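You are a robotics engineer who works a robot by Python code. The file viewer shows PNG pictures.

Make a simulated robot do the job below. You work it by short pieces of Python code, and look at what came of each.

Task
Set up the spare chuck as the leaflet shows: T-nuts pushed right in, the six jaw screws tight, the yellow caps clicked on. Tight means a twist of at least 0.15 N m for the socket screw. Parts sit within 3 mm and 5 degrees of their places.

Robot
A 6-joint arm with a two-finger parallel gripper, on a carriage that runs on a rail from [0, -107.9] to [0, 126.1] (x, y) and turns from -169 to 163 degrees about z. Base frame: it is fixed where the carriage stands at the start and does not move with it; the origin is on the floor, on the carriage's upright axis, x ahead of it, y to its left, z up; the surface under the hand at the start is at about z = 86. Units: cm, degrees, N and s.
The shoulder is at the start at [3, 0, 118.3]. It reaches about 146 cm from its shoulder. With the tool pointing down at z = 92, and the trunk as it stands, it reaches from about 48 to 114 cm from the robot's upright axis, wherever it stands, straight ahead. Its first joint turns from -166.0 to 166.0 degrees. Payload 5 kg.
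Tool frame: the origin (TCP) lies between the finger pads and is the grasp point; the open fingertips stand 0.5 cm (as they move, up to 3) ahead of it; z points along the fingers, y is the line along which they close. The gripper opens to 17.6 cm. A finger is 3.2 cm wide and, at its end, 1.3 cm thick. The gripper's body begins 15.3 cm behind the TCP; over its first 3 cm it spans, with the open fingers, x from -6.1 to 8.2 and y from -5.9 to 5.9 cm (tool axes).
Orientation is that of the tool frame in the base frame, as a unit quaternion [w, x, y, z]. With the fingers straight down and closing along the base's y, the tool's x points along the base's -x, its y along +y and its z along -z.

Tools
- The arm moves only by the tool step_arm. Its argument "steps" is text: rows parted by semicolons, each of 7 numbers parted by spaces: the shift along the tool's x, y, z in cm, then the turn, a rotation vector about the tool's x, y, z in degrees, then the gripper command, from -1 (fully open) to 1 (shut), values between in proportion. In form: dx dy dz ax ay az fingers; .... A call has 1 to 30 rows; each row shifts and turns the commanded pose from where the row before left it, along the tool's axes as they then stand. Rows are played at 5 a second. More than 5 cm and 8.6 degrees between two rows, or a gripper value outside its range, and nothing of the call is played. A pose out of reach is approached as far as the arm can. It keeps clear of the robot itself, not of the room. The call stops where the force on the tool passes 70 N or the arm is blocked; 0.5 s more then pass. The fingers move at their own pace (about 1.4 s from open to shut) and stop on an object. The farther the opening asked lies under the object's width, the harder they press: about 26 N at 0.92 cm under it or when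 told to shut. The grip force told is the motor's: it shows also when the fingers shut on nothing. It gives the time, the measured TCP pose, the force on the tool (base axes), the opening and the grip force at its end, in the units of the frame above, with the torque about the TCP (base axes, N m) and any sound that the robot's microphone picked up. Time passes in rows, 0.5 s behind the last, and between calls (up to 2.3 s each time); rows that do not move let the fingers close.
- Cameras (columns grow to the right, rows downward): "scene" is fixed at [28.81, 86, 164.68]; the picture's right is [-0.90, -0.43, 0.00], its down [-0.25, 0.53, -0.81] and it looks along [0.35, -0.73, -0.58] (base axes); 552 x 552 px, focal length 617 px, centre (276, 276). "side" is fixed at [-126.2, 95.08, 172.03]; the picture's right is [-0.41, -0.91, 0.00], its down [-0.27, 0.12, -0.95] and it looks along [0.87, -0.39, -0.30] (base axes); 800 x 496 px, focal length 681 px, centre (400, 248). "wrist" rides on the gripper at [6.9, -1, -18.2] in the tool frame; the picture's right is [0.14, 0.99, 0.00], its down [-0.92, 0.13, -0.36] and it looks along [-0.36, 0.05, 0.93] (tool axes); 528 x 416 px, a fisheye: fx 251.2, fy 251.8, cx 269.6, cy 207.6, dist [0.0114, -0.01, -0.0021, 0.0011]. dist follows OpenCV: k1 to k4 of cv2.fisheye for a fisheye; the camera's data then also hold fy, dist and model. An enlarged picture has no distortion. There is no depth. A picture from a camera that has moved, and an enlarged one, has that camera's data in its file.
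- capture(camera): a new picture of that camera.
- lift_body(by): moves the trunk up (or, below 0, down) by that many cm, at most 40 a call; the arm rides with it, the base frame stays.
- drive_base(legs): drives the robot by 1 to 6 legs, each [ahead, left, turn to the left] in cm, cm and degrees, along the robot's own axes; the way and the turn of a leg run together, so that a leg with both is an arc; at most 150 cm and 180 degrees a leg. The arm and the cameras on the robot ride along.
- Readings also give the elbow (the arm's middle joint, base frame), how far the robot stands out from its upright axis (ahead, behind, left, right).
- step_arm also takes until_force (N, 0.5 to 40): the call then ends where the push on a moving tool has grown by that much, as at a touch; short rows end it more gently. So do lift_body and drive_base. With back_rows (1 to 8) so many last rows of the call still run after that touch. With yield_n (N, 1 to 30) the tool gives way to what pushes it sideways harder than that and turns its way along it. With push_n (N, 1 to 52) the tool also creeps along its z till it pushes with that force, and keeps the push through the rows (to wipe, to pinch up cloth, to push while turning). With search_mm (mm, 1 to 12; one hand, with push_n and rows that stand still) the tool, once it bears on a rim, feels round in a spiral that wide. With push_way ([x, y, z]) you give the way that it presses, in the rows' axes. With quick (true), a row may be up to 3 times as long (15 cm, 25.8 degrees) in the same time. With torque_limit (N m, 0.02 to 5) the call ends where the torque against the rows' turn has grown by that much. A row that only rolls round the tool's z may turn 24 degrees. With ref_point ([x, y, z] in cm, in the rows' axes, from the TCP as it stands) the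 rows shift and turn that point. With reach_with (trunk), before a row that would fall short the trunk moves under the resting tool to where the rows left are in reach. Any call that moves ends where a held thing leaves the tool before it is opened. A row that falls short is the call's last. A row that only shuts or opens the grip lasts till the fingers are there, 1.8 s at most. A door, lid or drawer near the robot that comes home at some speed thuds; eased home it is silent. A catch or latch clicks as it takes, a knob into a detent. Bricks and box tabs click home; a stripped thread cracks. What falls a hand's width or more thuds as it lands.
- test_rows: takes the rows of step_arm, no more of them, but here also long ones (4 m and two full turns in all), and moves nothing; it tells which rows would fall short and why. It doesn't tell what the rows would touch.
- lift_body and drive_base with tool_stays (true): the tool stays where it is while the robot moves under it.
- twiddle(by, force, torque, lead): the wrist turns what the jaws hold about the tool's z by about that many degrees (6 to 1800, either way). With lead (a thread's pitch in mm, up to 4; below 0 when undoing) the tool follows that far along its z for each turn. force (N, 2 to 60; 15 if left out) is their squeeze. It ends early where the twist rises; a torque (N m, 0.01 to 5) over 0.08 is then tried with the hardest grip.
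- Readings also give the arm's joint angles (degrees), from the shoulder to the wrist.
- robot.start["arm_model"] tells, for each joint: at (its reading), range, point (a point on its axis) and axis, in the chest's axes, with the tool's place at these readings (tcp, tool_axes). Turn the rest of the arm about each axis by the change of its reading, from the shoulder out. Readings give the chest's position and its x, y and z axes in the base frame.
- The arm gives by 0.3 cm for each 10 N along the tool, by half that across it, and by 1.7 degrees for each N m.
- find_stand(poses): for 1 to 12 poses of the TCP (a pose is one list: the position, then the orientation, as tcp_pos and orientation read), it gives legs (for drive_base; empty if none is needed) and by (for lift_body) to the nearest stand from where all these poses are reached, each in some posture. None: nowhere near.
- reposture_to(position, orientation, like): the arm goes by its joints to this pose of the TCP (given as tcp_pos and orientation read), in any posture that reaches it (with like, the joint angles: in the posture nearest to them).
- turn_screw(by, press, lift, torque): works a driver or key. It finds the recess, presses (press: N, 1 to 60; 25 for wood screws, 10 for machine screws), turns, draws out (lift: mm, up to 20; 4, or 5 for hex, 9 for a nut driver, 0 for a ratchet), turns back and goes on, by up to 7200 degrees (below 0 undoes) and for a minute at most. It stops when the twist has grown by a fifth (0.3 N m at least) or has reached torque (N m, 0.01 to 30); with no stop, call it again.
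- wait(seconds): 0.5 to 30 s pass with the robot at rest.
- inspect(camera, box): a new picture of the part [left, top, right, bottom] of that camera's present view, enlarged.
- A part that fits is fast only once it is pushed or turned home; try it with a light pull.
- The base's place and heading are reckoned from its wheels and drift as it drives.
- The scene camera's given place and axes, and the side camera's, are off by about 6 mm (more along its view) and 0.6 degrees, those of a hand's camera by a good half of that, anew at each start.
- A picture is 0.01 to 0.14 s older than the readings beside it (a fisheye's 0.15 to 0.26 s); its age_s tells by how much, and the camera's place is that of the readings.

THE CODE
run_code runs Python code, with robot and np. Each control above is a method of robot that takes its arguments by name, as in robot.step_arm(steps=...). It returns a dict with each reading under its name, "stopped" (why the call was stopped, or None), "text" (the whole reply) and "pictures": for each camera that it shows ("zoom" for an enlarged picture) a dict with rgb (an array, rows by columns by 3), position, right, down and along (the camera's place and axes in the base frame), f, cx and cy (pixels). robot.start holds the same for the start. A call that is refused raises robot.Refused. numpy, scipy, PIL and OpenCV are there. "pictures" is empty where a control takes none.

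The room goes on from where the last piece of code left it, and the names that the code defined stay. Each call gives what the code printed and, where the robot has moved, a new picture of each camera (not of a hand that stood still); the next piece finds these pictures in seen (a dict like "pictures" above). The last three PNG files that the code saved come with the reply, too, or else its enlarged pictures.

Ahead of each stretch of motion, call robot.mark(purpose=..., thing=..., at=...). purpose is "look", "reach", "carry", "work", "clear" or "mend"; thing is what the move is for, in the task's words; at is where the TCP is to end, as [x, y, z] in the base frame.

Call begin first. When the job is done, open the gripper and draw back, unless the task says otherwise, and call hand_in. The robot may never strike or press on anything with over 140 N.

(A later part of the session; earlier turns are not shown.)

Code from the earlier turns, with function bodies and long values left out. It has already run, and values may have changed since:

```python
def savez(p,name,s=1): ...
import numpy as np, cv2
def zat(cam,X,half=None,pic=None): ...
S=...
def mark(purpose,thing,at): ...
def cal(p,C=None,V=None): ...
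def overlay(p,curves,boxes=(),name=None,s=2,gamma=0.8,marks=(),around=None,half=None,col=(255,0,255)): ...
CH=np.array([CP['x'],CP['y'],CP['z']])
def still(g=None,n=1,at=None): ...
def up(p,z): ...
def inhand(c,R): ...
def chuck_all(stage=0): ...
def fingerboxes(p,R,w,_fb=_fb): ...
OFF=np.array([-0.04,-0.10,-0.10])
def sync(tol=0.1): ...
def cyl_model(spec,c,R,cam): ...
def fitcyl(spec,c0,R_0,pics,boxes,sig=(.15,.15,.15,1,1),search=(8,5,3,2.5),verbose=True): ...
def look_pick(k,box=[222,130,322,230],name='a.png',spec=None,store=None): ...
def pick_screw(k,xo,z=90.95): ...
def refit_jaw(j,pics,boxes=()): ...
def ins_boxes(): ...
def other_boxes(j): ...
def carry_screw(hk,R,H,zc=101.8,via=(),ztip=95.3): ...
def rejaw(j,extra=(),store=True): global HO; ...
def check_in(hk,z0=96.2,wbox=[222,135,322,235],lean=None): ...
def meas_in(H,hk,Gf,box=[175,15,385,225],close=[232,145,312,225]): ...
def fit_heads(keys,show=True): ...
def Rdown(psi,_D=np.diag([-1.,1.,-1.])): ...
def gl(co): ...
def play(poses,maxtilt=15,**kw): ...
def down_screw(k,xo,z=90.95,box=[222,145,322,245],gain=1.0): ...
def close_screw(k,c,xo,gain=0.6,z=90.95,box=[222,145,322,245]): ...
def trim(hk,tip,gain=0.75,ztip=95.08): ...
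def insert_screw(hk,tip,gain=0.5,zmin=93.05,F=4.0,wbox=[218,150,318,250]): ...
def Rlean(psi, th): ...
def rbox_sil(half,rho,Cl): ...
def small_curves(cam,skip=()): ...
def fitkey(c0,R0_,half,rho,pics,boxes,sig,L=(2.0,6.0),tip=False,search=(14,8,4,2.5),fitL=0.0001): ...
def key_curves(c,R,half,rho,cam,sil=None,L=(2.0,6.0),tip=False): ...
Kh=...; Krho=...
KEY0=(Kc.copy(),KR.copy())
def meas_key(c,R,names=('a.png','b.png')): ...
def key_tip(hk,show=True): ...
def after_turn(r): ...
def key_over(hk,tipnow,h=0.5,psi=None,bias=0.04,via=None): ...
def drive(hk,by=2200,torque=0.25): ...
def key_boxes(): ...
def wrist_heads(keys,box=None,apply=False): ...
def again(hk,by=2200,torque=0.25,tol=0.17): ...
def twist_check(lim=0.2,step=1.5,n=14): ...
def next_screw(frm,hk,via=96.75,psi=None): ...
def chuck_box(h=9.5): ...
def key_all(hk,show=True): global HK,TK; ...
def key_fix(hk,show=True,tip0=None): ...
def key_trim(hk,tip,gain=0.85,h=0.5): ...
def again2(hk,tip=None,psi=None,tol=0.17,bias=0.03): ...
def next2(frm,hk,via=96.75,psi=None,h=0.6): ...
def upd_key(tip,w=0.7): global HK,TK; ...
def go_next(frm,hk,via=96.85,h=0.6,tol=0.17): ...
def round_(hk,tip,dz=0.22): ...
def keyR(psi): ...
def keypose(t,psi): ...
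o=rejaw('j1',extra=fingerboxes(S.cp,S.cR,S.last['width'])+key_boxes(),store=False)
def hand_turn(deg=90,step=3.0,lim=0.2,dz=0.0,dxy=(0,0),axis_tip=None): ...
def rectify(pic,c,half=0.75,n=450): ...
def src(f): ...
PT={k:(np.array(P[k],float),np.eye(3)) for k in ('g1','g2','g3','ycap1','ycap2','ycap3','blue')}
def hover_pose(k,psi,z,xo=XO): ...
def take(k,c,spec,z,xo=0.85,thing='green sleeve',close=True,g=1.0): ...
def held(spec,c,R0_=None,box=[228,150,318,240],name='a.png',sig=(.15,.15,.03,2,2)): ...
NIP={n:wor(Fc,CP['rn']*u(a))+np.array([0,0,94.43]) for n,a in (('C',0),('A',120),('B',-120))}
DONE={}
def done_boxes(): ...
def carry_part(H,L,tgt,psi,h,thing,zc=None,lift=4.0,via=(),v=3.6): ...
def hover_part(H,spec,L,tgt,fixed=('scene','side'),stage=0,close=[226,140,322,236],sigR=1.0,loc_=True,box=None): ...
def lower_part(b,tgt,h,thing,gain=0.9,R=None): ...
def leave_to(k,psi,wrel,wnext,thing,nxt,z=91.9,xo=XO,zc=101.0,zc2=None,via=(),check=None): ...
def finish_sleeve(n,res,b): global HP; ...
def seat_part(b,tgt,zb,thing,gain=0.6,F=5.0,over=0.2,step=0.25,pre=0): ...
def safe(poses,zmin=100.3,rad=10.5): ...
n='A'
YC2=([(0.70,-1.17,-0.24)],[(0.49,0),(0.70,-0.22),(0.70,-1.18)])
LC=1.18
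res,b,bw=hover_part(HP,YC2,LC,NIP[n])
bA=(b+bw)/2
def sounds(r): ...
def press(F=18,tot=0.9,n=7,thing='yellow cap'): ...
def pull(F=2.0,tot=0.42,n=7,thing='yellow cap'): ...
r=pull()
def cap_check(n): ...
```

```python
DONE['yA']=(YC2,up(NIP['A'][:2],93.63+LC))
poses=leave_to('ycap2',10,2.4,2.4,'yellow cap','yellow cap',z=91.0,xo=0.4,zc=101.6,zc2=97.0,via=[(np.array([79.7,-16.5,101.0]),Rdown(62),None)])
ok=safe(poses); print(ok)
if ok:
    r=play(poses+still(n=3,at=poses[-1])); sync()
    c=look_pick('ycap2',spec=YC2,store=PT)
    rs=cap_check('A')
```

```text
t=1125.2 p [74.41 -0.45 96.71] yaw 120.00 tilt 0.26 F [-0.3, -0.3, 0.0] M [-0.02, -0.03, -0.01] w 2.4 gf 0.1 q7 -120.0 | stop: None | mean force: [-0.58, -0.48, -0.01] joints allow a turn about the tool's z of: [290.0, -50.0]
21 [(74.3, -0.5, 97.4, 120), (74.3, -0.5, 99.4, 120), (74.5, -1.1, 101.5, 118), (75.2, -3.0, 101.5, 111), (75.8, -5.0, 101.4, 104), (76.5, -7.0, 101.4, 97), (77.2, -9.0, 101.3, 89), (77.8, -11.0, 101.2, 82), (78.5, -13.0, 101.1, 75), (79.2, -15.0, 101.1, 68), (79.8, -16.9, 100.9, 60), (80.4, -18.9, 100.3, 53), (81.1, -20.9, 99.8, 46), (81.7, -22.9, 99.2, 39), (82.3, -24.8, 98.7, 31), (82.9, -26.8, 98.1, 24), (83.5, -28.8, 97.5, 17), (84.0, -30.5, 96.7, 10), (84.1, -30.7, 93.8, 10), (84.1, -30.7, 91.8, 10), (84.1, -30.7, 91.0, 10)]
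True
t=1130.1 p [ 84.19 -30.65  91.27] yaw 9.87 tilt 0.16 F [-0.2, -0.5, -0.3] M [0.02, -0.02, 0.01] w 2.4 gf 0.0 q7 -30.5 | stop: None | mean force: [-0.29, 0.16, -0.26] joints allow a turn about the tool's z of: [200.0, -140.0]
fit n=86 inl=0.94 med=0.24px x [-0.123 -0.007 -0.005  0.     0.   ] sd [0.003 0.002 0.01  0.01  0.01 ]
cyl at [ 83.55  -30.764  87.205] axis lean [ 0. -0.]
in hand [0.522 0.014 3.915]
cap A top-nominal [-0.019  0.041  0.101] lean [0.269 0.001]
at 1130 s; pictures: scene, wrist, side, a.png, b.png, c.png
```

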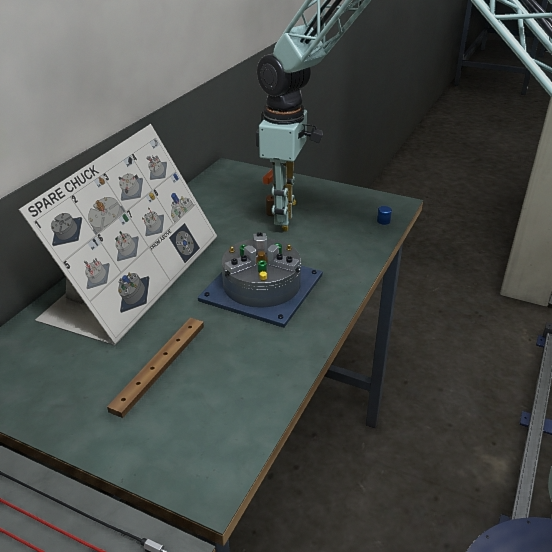

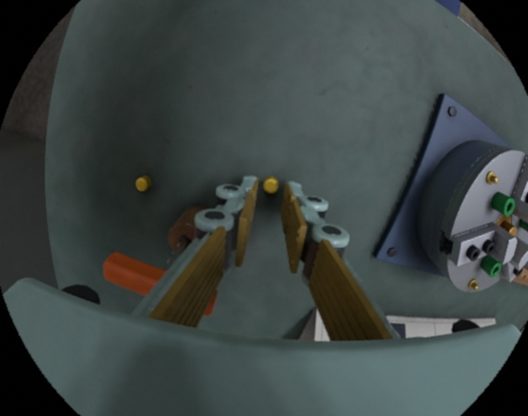

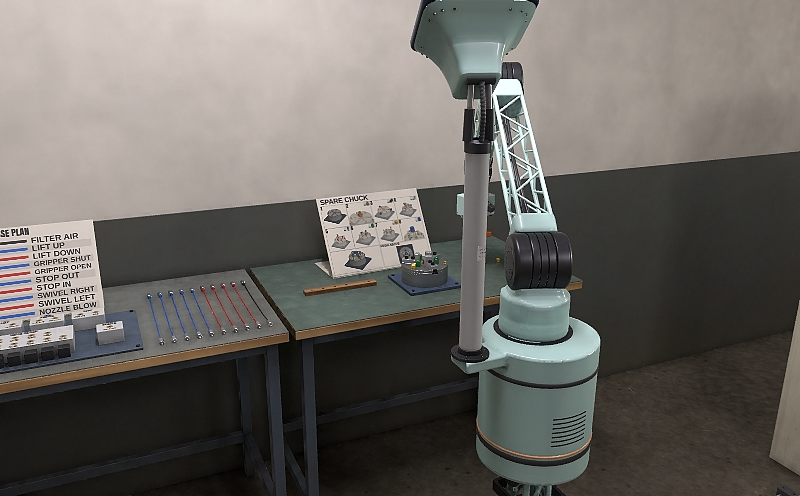

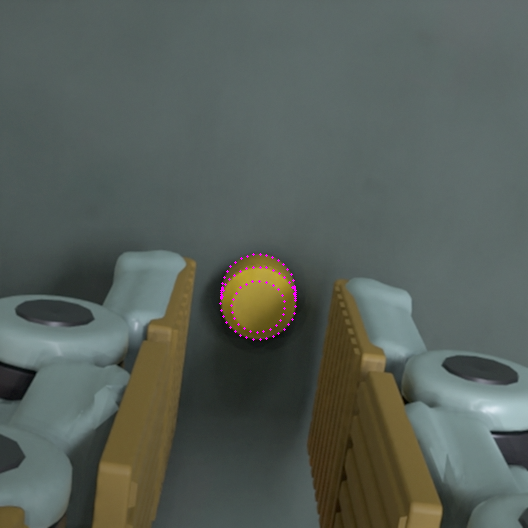

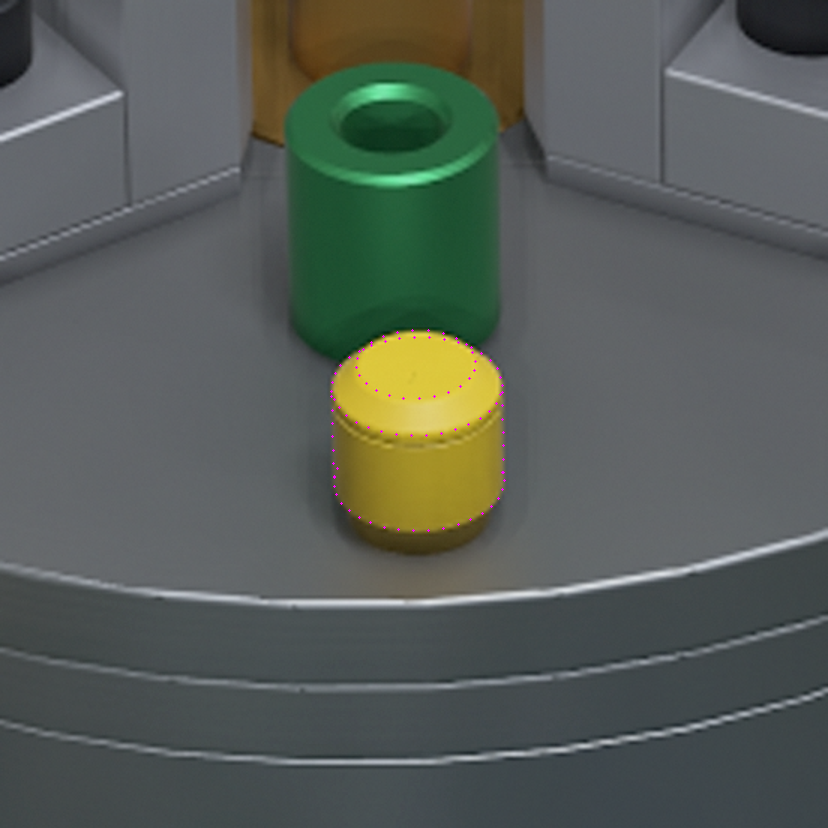

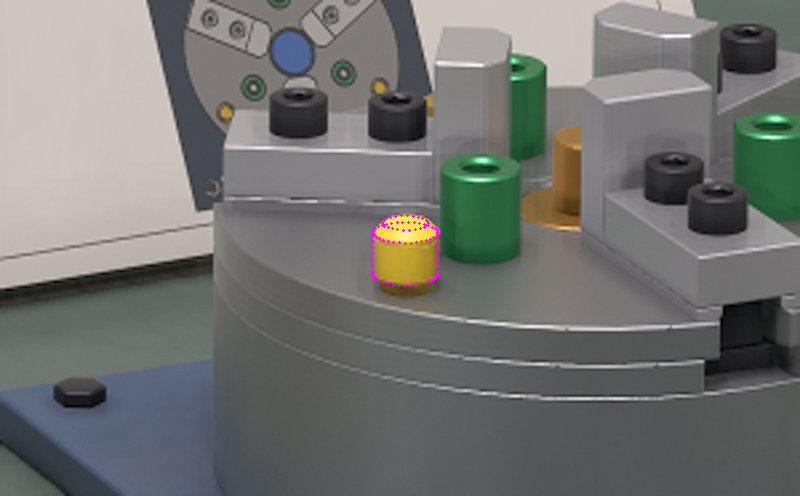

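```python
HP=take('ycap2',c,YC2,88.95,xo=0.45,thing='yellow cap')
assert abs(S.last['width']-1.42)<0.1 and abs(HP[0][0]-0.45)<0.35 and S.last['grasp_force']>20
HP=(HP[0]+np.array([0,0,0.05]),np.diag([1.,-1,-1])); n='C'
poses=carry_part(HP,LC,NIP[n],0,1.3,'yellow cap',lift=4.5,via=[(np.array([85.0,-18.5,100.2]),Rdown(4),None)],zc=100.3)
lowest=min((q[0]+q[1]@HP[0])[2]-LC for q in poses[:-2] if np.linalg.norm(q[0][:2]-CH[:2])<12.5); print(lowest)
assert lowest>96.6
r=play(poses+still(n=3,at=poses[-1])); sync()
res,b,bw=hover_part(HP,YC2,LC,NIP[n])
```

```text
t=1132.0 p [ 84.16 -30.65  89.09] yaw 9.98 tilt 0.11 F [-0.7, 0.1, 0.4] M [-0.01, 0.01, 0.0] w 1.37 gf 24.8 q7 -30.5 | stop: None | mean force: [-0.01, -0.08, 0.15] joints allow a turn about the tool's z of: [200.0, -140.0]
in hand [0.44  0.003 1.74 ] axis [-0.787  0.473]
12 [(83.6, -30.8, 86.8, 10), (83.6, -30.8, 88.7, 10), (83.7, -29.7, 91.1, 9), (83.9, -26.7, 92.7, 8), (84.2, -23.8, 94.3, 7), (84.4, -20.8, 96.0, 5), (84.6, -17.8, 97.2, 4), (84.7, -14.4, 97.3, 3), (84.8, -11.1, 97.3, 1), (85.0, -8.1, 97.3, 0), (85.0, -7.0, 96.5, 0), (85.0, -7.0, 95.7, 0)]
97.26514047576075
t=1135.1 p [85.28 -6.89 98.72] yaw 0.34 tilt 0.36 F [0.5, 0.4, -0.3] M [-0.03, -0.04, 0.01] w 1.37 gf 25.7 q7 -4.5 | stop: None | mean force: [-0.25, 0.03, -0.38] joints allow a turn about the tool's z of: [170.0, -160.0]
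fit n=578 inl=0.72 med=0.48px x [ 0.019  0.064 -0.089 -0.024  0.032  0.068] sd [0.012 0.012 0.006 0.029 0.028 0.015]
pose [85.309 -6.893 98.611] was [85.29  -6.957 98.7  ] off to reading [ 0.029 -0.003 -0.109] yaw 0.17 tilt [ 0.155 -0.286]
in hand [ 0.457 -0.003  1.774] lean [ 0.738 -0.216] | bottom-target: wrist [-0.146  0.061  1.199] all [-0.152  0.052  1.226]
at 1135 s; pictures: scene, wrist, side, a.png, b.png, c.png
```

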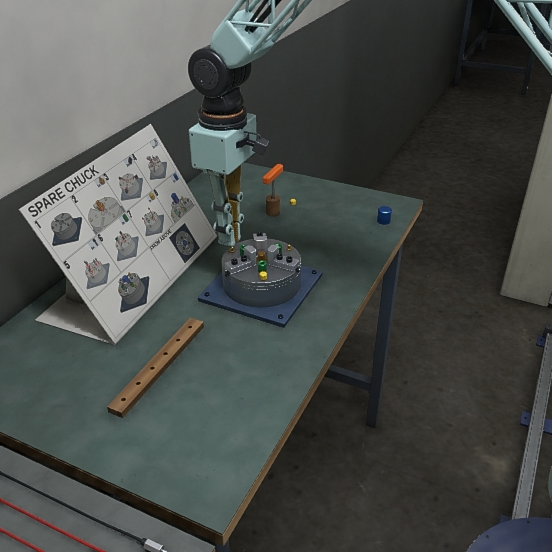

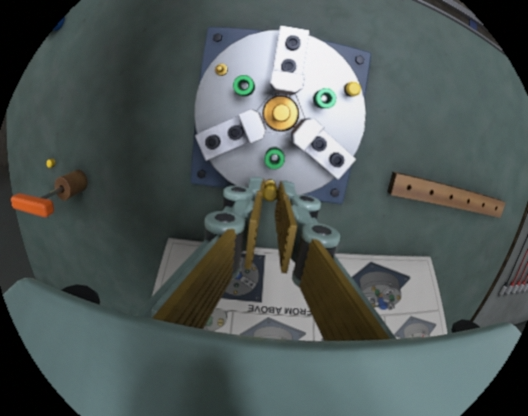

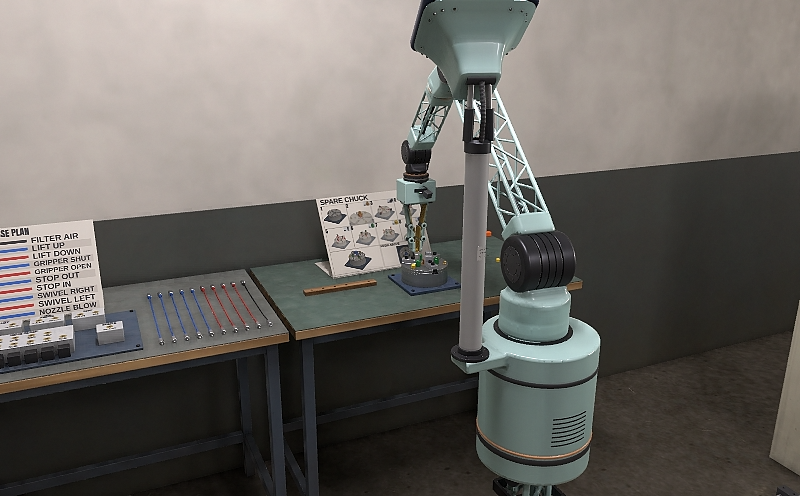

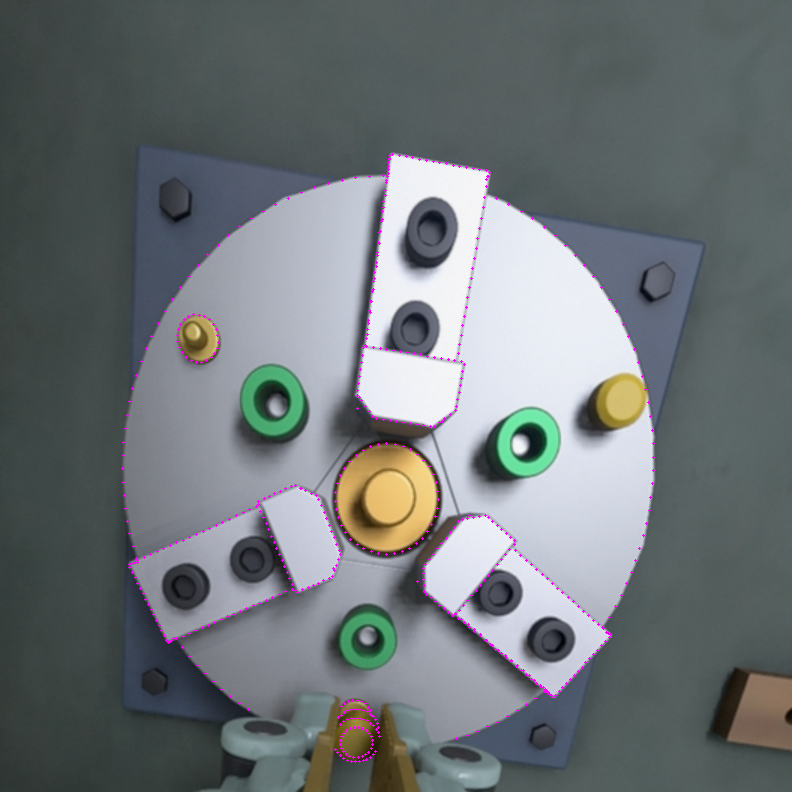

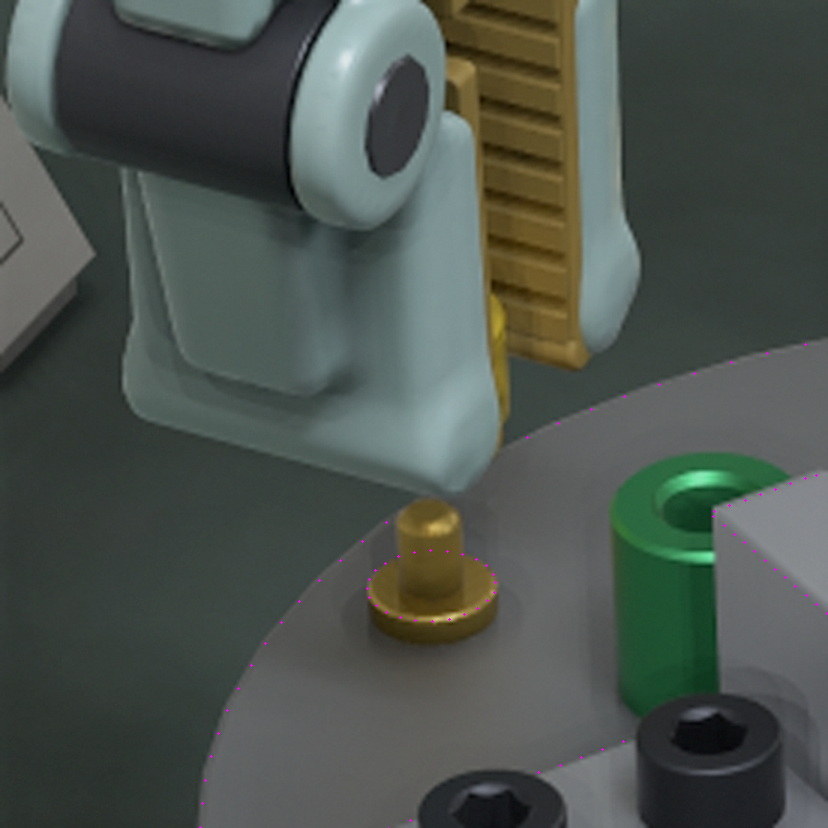

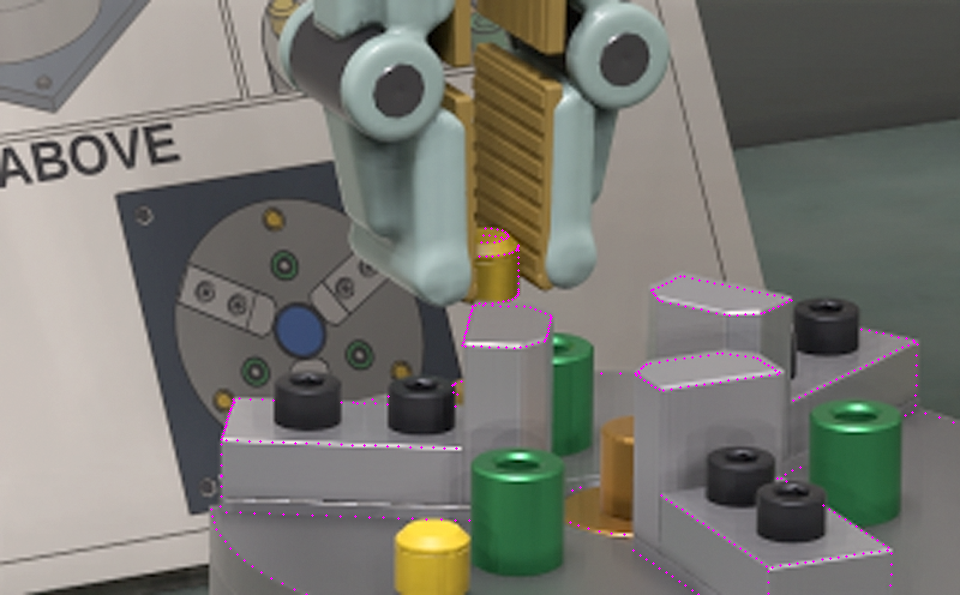

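```python
def cap_on(n,res,b,fixed=()):
    global HP
    HP=(inhand(res[0],res[1])[0],HP[1])
    lower_part(b,NIP[n],0.35,'yellow cap',gain=0.7)
    res,b,bw=hover_part(HP,YC2,LC,NIP[n],fixed=fixed)
    b=(b+bw)/2; e=np.linalg.norm((b-NIP[n])[:2])
    if e<0.14 and b[2]-NIP[n][2]>0.08:
        r=seat_part(b,NIP[n],93.68,'yellow cap',gain=0.6,F=5,step=0.2,over=0.2,pre=int(e>0.09)); print(sounds(r)); return r,res,b
    print('NOT ALIGNED'); return None,res,b
r,res,b=cap_on('C',res,b)
```

```text
t=1136.0 p [85.4  -6.81 97.73] yaw 0.34 tilt 0.34 F [0.0, -0.4, 0.2] M [-0.01, 0.0, 0.01] w 1.37 gf 25.5 q7 -4.5 | stop: None | mean force: [-0.2, 0.12, -0.24] joints allow a turn about the tool's z of: [170.0, -160.0]
fit n=563 inl=0.71 med=0.47px x [-0.049 -0.021 -0.045 -0.025  0.017 -0.011] sd [0.011 0.011 0.005 0.028 0.028 0.015]
pose [85.365 -6.951 97.69 ] was [85.415 -6.93  97.735] off to reading [-0.035 -0.141 -0.04 ] yaw 0.27 tilt [ 0.101 -0.314]
in hand [ 0.445 -0.01   1.748] lean [3.129 1.138] | bottom-target: wrist [-0.109 -0.035  0.307] all [-0.133 -0.042  0.333]
t=1138.3 p [85.52 -6.96 96.85] yaw 0.34 tilt 0.34 F [-0.5, 0.3, 1.0] M [0.04, 0.0, 0.0] w 1.37 gf 26.0 q7 -4.6 | stop: stopped in row 9: the force on the tool changed by as much as was asked; the commanded pose now lies on the row's line, as far along as the tool got | joints allow a turn about the tool's z of: [170.0, -160.0] stopped in row 9: the force on the tool changed by as much as was asked; the commanded pose now lies on the row's line, as far along as the tool got
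  now at [85.438 -6.928 96.81 ]
down 0.8800000000000097 bottom z 93.87028496233431
[]
at 1138 s; pictures: scene, wrist, side, b.png, c.png, a.png
```

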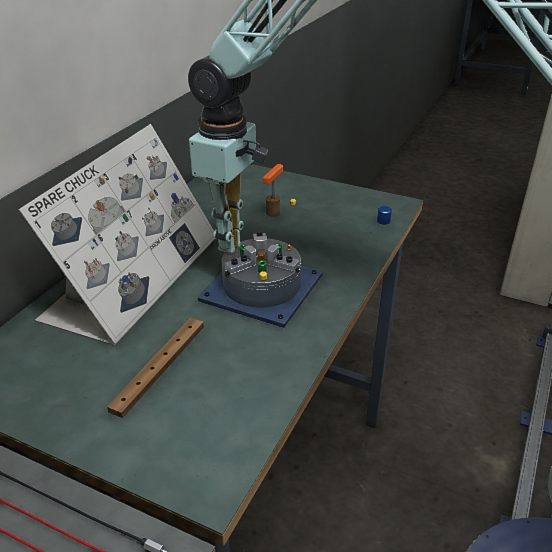

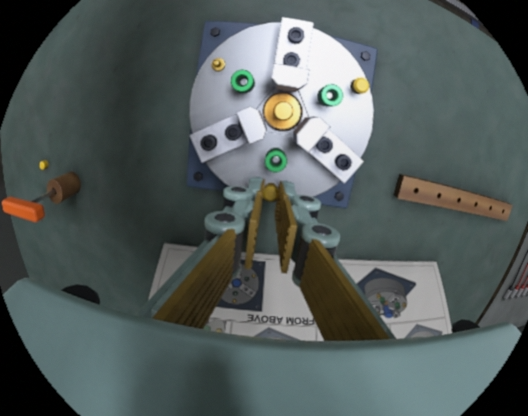

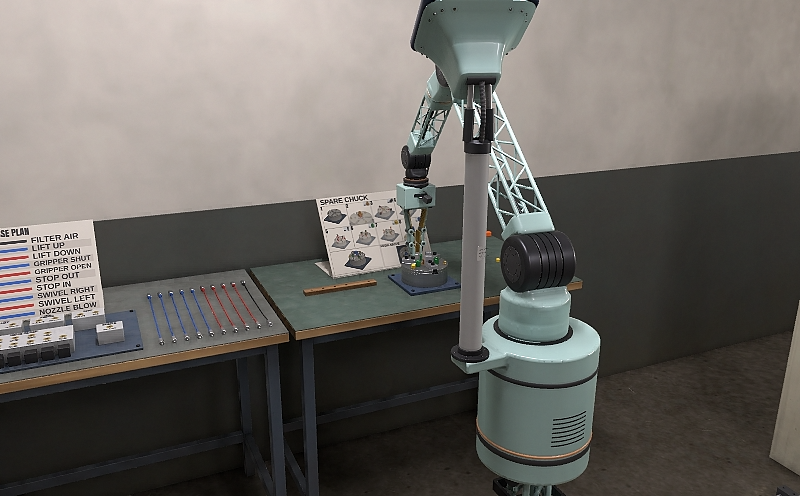

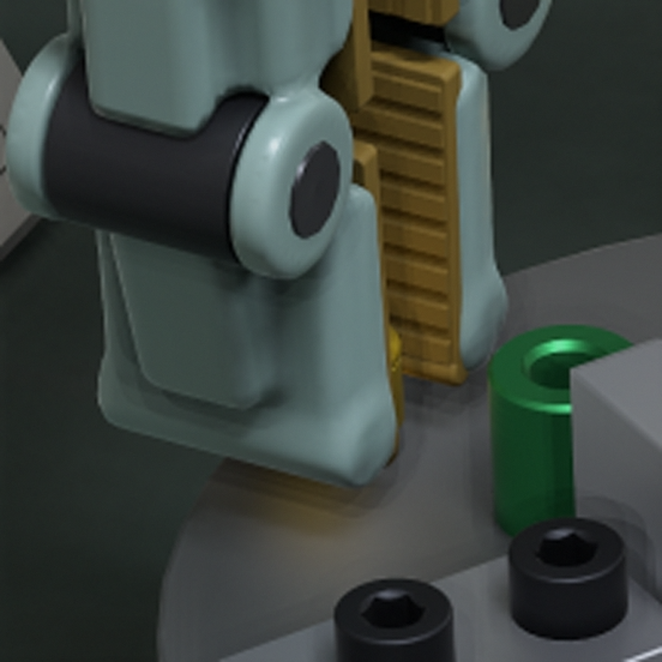

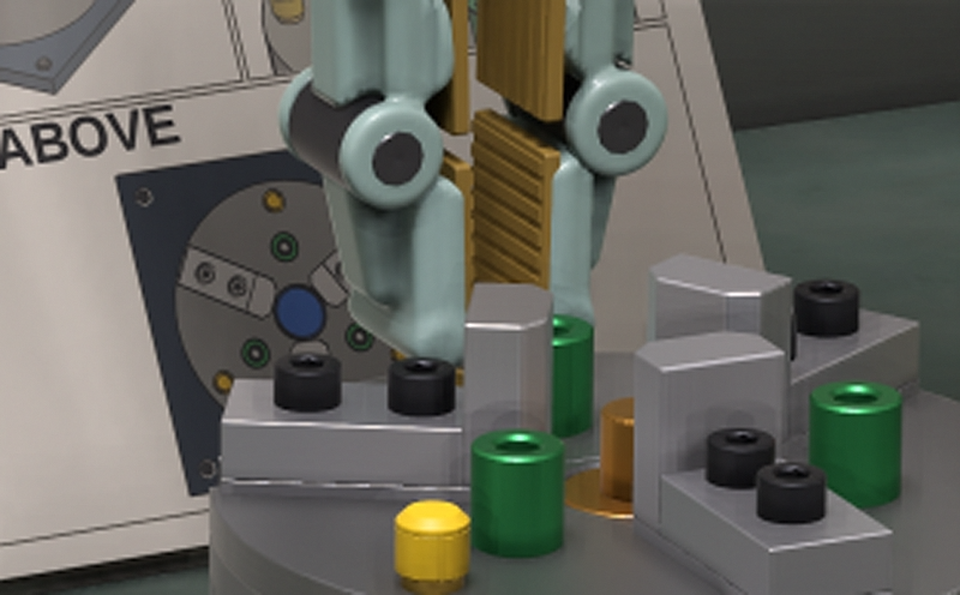

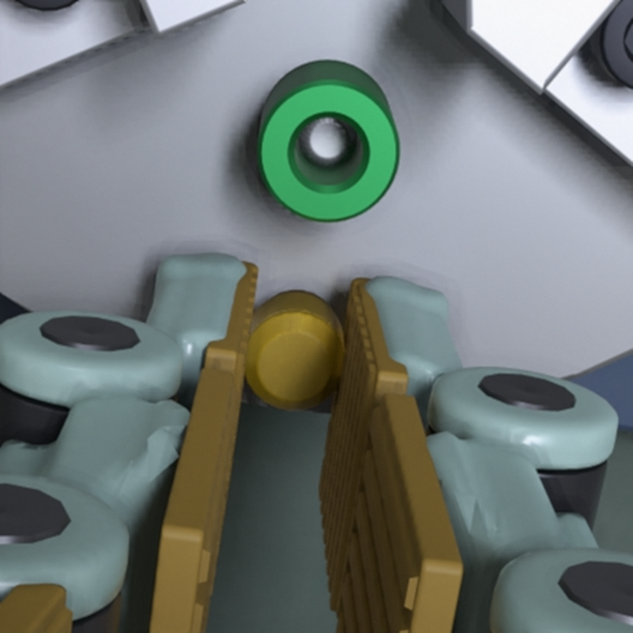

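```python
r=press()
if sounds(r):
    r=pull()
```

```text
t=1140.2 p [85.45 -6.89 96.67] yaw 0.11 tilt 0.23 F [-3.3, 3.6, 15.5] M [0.15, 0.22, 0.0] w 1.37 gf 25.8 q7 -4.7 | stop: None | joints allow a turn about the tool's z of: [170.0, -160.0] heard: snap
moved 0.1799999999999926 sounds ['heard: snap']
t=1142.0 p [85.45 -6.88 96.65] yaw 0.11 tilt 0.36 F [-0.2, 1.5, -0.2] M [0.04, 0.04, -0.01] w 1.37 gf 25.7 q7 -4.5 | stop: stopped in row 6: the force on the tool changed by as much as was asked; the commanded pose now lies on the row's line, as far along as the tool got | joints allow a turn about the tool's z of: [170.0, -160.0] stopped in row 6: the force on the tool changed by as much as was asked; the commanded pose now lies on the row's line, as far along as the tool got
  now at [85.438 -7.01  96.33 ]
rose -0.01999999999999602 sounds []
at 1142 s; pictures: scene, wrist, side
```

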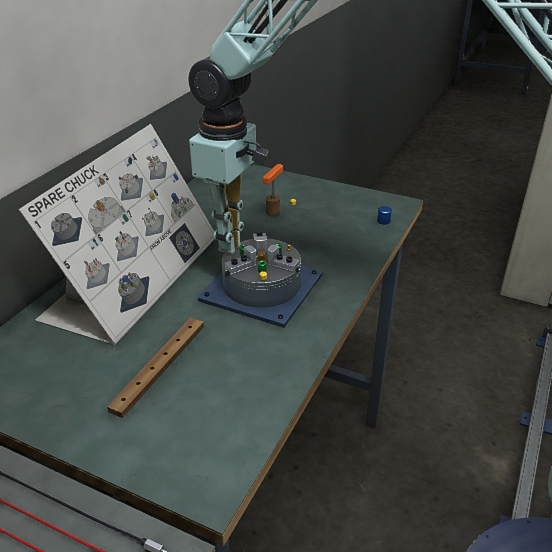

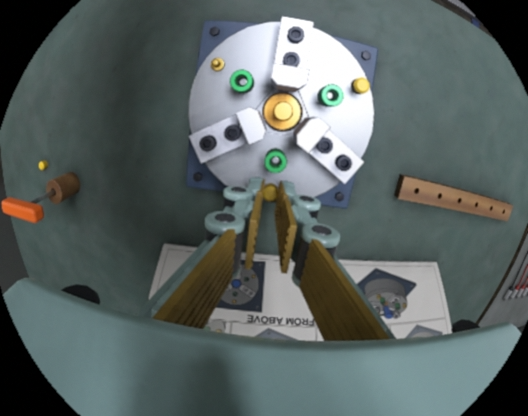

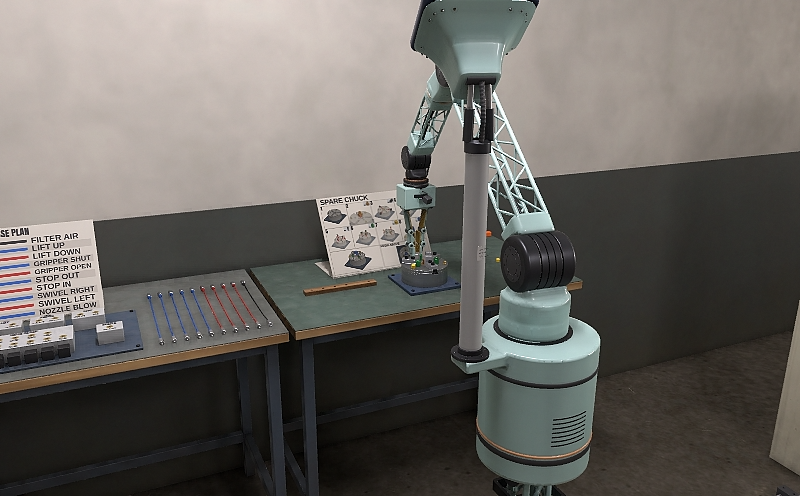

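```python
sync(); r=pull(F=2.5)
```

```text
t=1142.9 p [85.44 -6.88 96.65] yaw 0.11 tilt 0.36 F [-0.4, 0.3, 0.7] M [0.0, -0.11, -0.02] w 1.37 gf 25.2 q7 -4.5 | stop: stopped in row 2: the force on the tool changed by as much as was asked; the commanded pose now lies on the row's line, as far along as the tool got | joints allow a turn about the tool's z of: [170.0, -160.0] stopped in row 2: the force on the tool changed by as much as was asked; the commanded pose now lies on the row's line, as far along as the tool got
  now at [85.438 -7.01  96.55 ]
rose 0.0 sounds []
at 1143 s; pictures: scene, wrist, side
```

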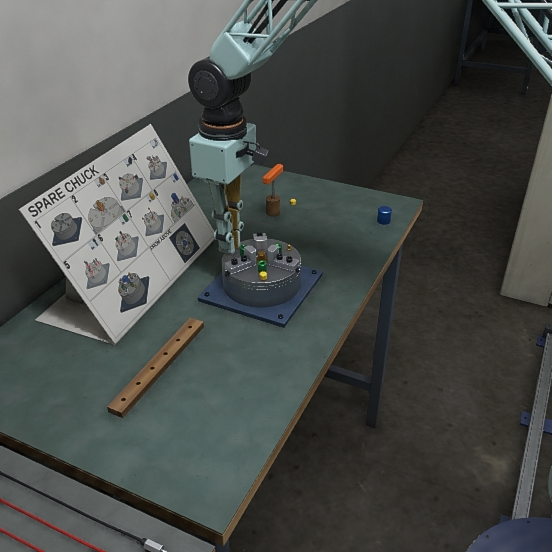

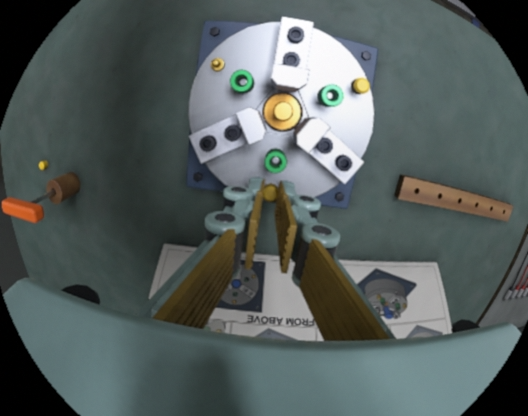

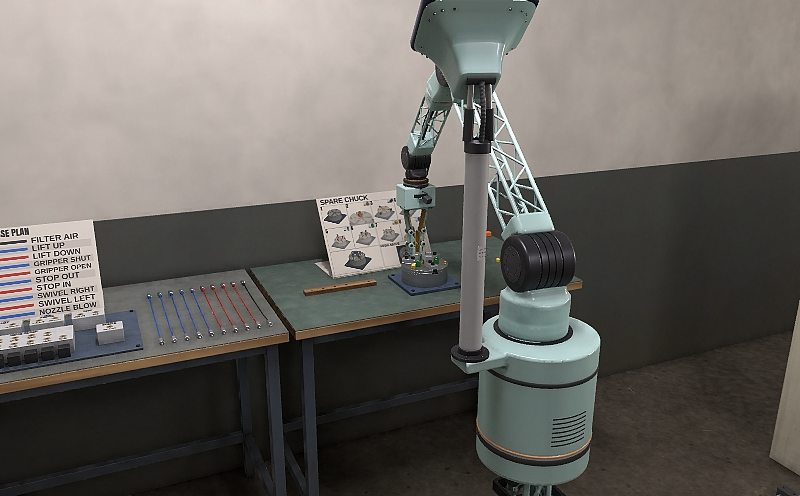

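```python
DONE['yC']=(YC2,up(NIP['C'][:2],93.7+LC))
# where the key stands now
ps=cal(zat('scene',KEY0[0]-[0,0,2],half=36))
(kc,kR,_,_,_),o=fitkey(KEY0[0]+[0,0,0.08],KEY0[1],Kh,Krho,[ps],[],sig=(.2,.2,.03,1.5,1.5,5,.001,.001,.001,.001),L=(1.2,6.0),search=(14,8,4,2.5))
print('key',kc,'handle az',np.degrees(np.arctan2(kR[1,0],kR[0,0])),'lean',np.degrees(kR[:2,2])); overlay(*o[0],name='c.png',s=1.2)
poses=leave_to('ycap3',-120,2.4,2.4,'yellow cap','yellow cap',z=91.0,xo=0.5,zc=101.6,zc2=102.8)
ok=safe(poses) and all(q[0][2]>101.2 or np.linalg.norm(q[0][:2]-poses[-1][0][:2])<0.15 for q in poses if q[0][1]<-25); print(ok)
```

```text
Traceback (most recent call last):
  File "code228", line 4, in <module>
    (kc,kR,_,_,_),o=fitkey(KEY0[0]+[0,0,0.08],KEY0[1],Kh,Krho,[ps],[],sig=(.2,.2,.03,1.5,1.5,5,.001,.001,.001,.001),L=(1.2,6.0),search=(14,8,4,2.5))
                    ~~~~~~^^^^^^^^^^^^^^^^^^^^^^^^^^^^^^^^^^^^^^^^^^^^^^^^^^^^^^^^^^^^^^^^^^^^^^^^^^^^^^^^^^^^^^^^^^^^^^^^^^^^^^^^^^^^^^^^^^^^^^^^^^
  File "code132", line 10, in fitkey
    x=edgefit(fn_,np.zeros(11),tuple(sig)+(fitL,),search=search); return unpack(x),fn_(x)
ValueError: operands could not be broadcast together with shapes (198,2) (200,2)
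at 1143 s; pictures: 1091_zoom.png
```

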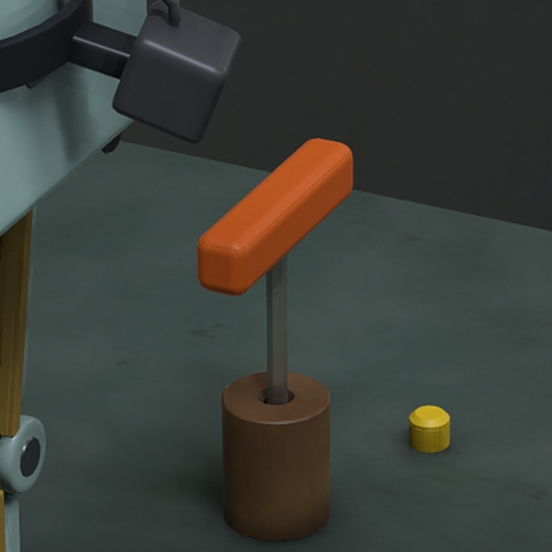

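```python
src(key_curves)
try:
    kcur=key_curves(KEY0[0]+[0,0,0.05],KEY0[1],Kh,Krho,ps['position'])
    overlay(ps,kcur[0] if isinstance(kcur,tuple) else kcur,[],name='c.png',s=1.5)
except Exception as e: print('overlay failed',e)
poses=leave_to('ycap3',-120,2.4,2.4,'yellow cap','yellow cap',z=91.0,xo=0.5,zc=101.6,zc2=102.8)
ok=safe(poses) and all(q[0][2]>101.2 or np.linalg.norm(q[0][:2]-poses[-1][0][:2])<0.15 for q in poses if q[0][1]<-25); print(ok)
```

```text
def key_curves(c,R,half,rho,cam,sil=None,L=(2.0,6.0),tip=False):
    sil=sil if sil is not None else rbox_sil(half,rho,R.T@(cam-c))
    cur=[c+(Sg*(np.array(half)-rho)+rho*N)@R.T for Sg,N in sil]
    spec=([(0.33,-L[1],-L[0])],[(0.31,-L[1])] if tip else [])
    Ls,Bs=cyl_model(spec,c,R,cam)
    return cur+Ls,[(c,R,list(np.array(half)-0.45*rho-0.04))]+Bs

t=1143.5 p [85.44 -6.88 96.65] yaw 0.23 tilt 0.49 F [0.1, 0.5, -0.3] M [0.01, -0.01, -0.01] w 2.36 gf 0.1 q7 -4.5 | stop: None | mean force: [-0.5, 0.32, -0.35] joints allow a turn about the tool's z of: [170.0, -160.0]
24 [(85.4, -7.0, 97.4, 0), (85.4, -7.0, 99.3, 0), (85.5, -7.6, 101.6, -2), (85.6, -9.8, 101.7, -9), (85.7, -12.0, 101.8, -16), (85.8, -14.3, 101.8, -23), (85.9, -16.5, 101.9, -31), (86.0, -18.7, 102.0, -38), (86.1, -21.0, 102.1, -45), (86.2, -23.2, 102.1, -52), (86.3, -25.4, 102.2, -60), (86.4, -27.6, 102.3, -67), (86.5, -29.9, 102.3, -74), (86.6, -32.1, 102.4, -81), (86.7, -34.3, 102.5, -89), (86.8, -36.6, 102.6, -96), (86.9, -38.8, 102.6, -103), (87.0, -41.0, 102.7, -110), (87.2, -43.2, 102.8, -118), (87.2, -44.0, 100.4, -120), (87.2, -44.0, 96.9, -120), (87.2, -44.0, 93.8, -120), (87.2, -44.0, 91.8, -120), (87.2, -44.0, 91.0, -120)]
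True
at 1143 s; pictures: scene, wrist, side, c.png
```

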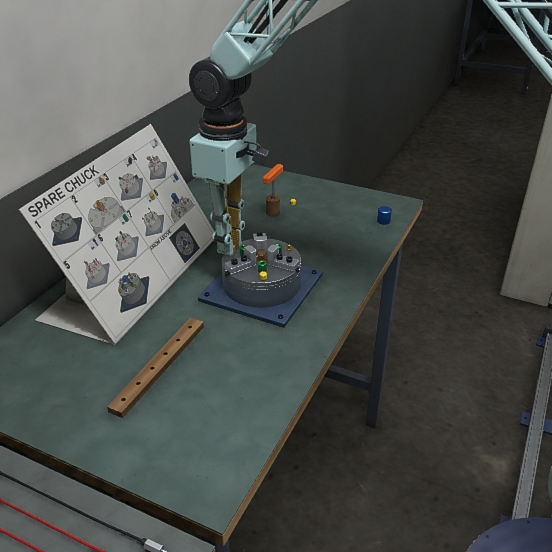

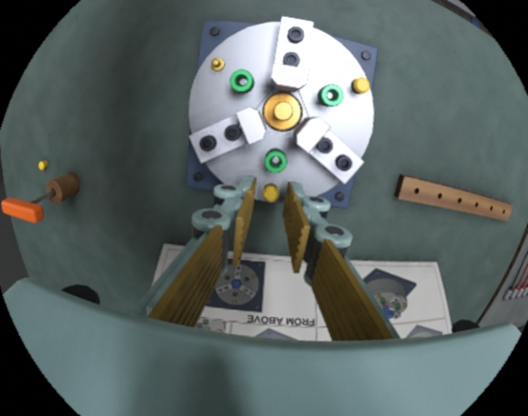

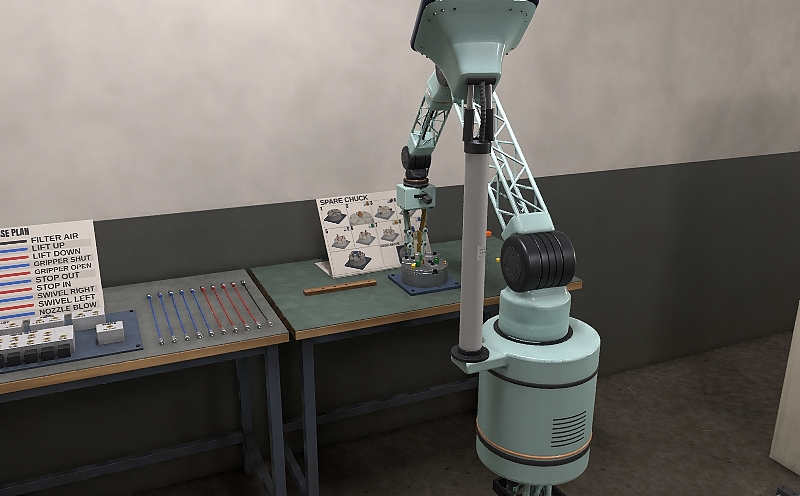

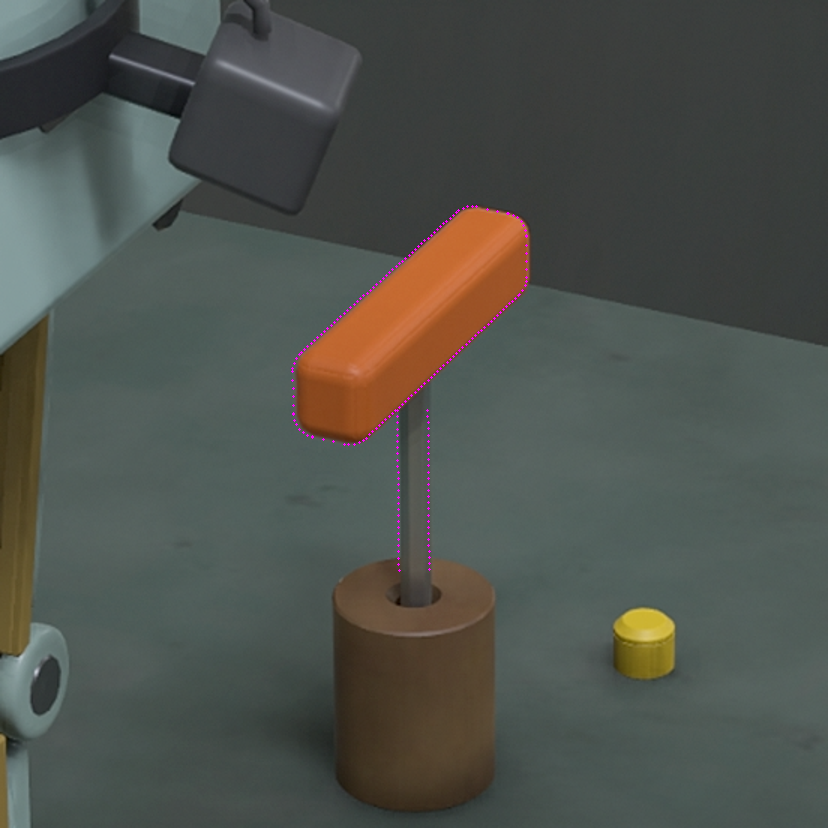

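```python
r=play(poses+still(n=3,at=poses[-1])); sync()
c=look_pick('ycap3',spec=YC2,store=PT)
rs=cap_check('C')
```

```text
t=1148.9 p [ 87.12 -43.85  91.18] yaw -120.10 tilt 0.11 F [0.4, 0.7, 0.2] M [0.02, -0.01, 0.0] w 2.36 gf 0.1 q7 92.5 | stop: None | mean force: [0.01, -0.1, -0.57] joints allow a turn about the tool's z of: [80.0, -260.0]
fit n=84 inl=0.90 med=0.24px x [-0.025 -0.148 -0.002 -0.    -0.   ] sd [0.002 0.004 0.01  0.01  0.01 ]
cyl at [ 87.413 -43.67   87.208] axis lean [-0.  0.]
in hand [0.388 0.103 3.792]
cap C top-nominal [-0.021  0.015  0.076] lean [-0.076 -0.189]
at 1149 s; pictures: scene, wrist, side, a.png, b.png, c.png
```

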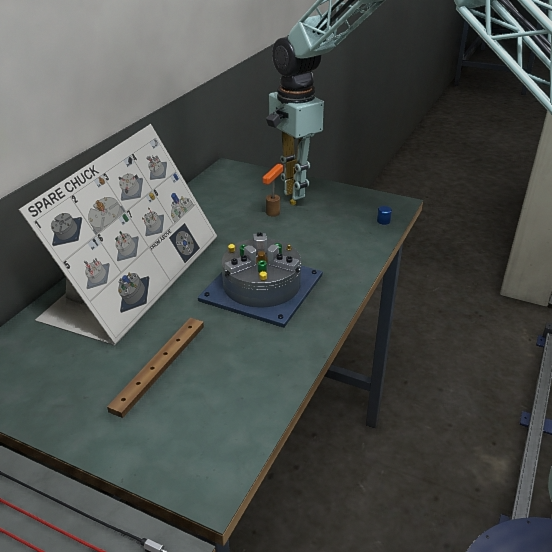

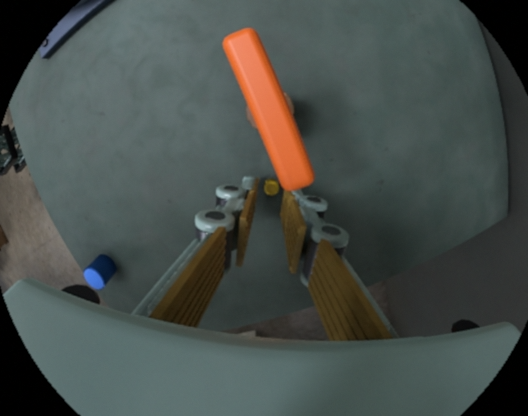

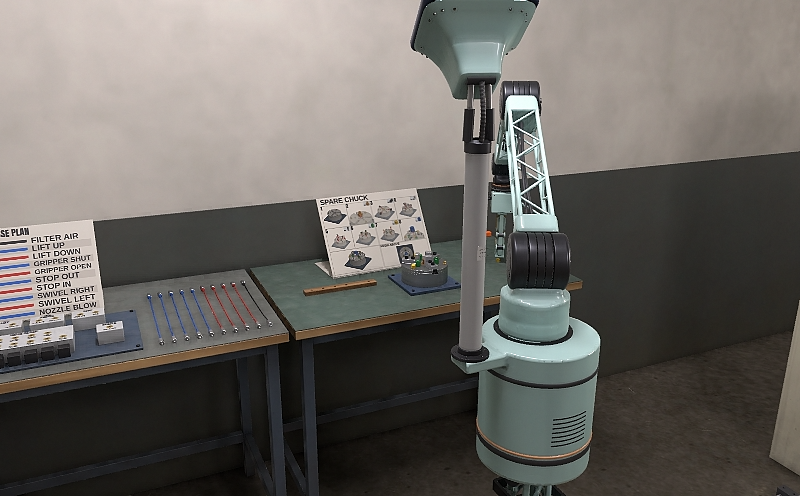

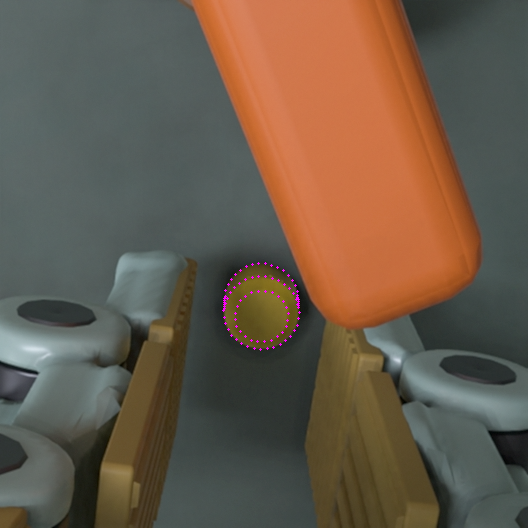

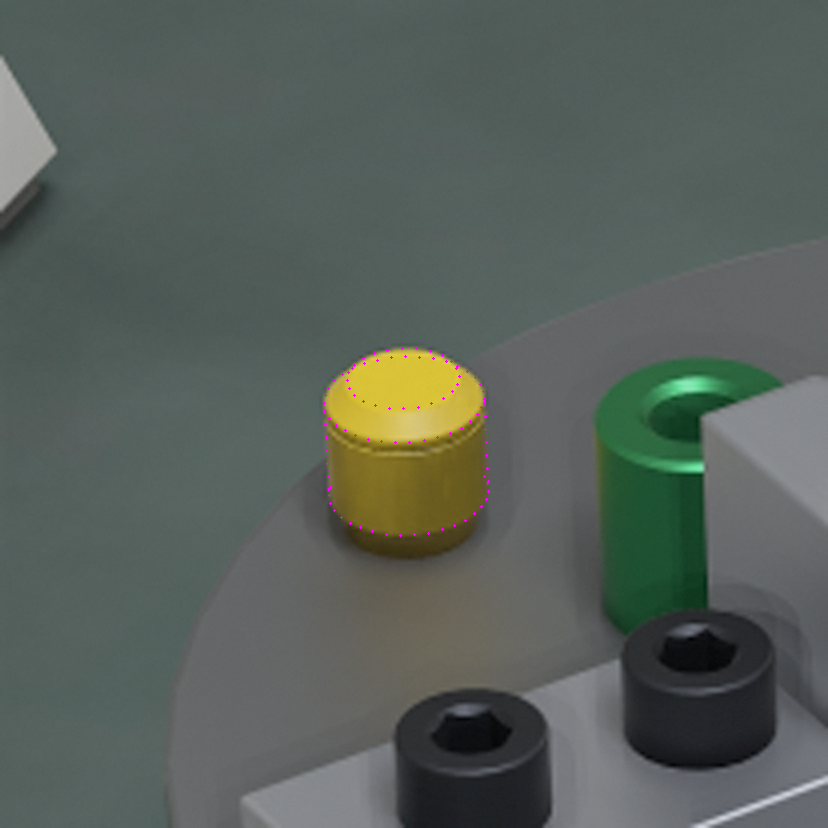

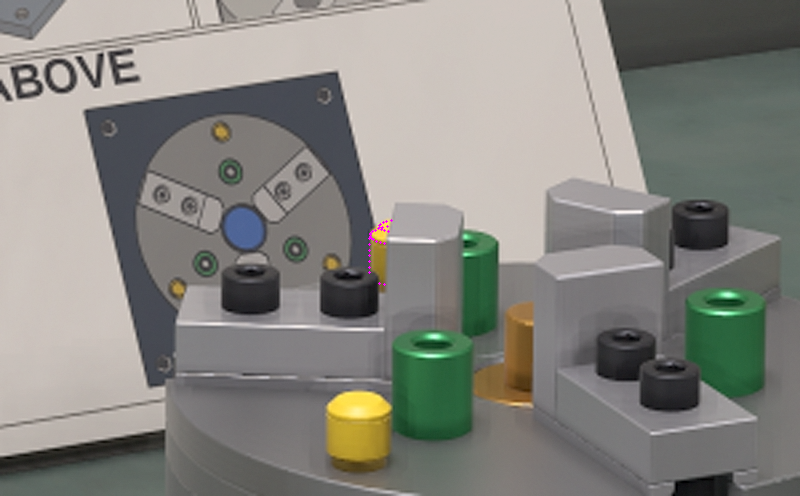

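```python
HP=take('ycap3',c,YC2,88.95,xo=0.45,thing='yellow cap')
savez(zat('scene',up(c[:2],91),half=34),'b.png',1.5)
HP=(HP[0]+np.array([0,0,0.03]),np.diag([1.,-1,-1])); n='B'
poses=carry_part(HP,LC,NIP[n],-120,1.3,'yellow cap',lift=13.6,zc=100.2)
```

```text
t=1150.7 p [ 87.35 -43.99  89.01] yaw -120.10 tilt 0.00 F [-0.2, -0.6, 0.1] M [0.0, -0.01, -0.01] w 1.38 gf 25.8 q7 92.4 | stop: None | mean force: [-0.02, -0.3, -0.16] joints allow a turn about the tool's z of: [80.0, -260.0]
in hand [ 0.39  -0.007  1.742] axis [-0.249  0.001]
17 [(87.4, -43.7, 86.8, -120), (87.4, -43.7, 88.7, -120), (87.4, -43.7, 91.7, -120), (87.4, -43.7, 95.1, -120), (87.4, -43.7, 98.4, -120), (86.6, -41.7, 99.4, -120), (85.3, -38.6, 99.2, -120), (84.0, -35.5, 99.0, -120), (82.7, -32.4, 98.7, -120), (81.4, -29.3, 98.5, -120), (80.0, -26.2, 98.3, -120), (78.7, -23.1, 98.0, -120), (77.4, -20.0, 97.8, -120), (76.1, -16.9, 97.5, -120), (75.0, -14.1, 97.3, -120), (74.5, -13.0, 96.5, -120), (74.5, -13.0, 95.7, -120)]
at 1151 s; pictures: scene, wrist, side, a.png, b.png
```

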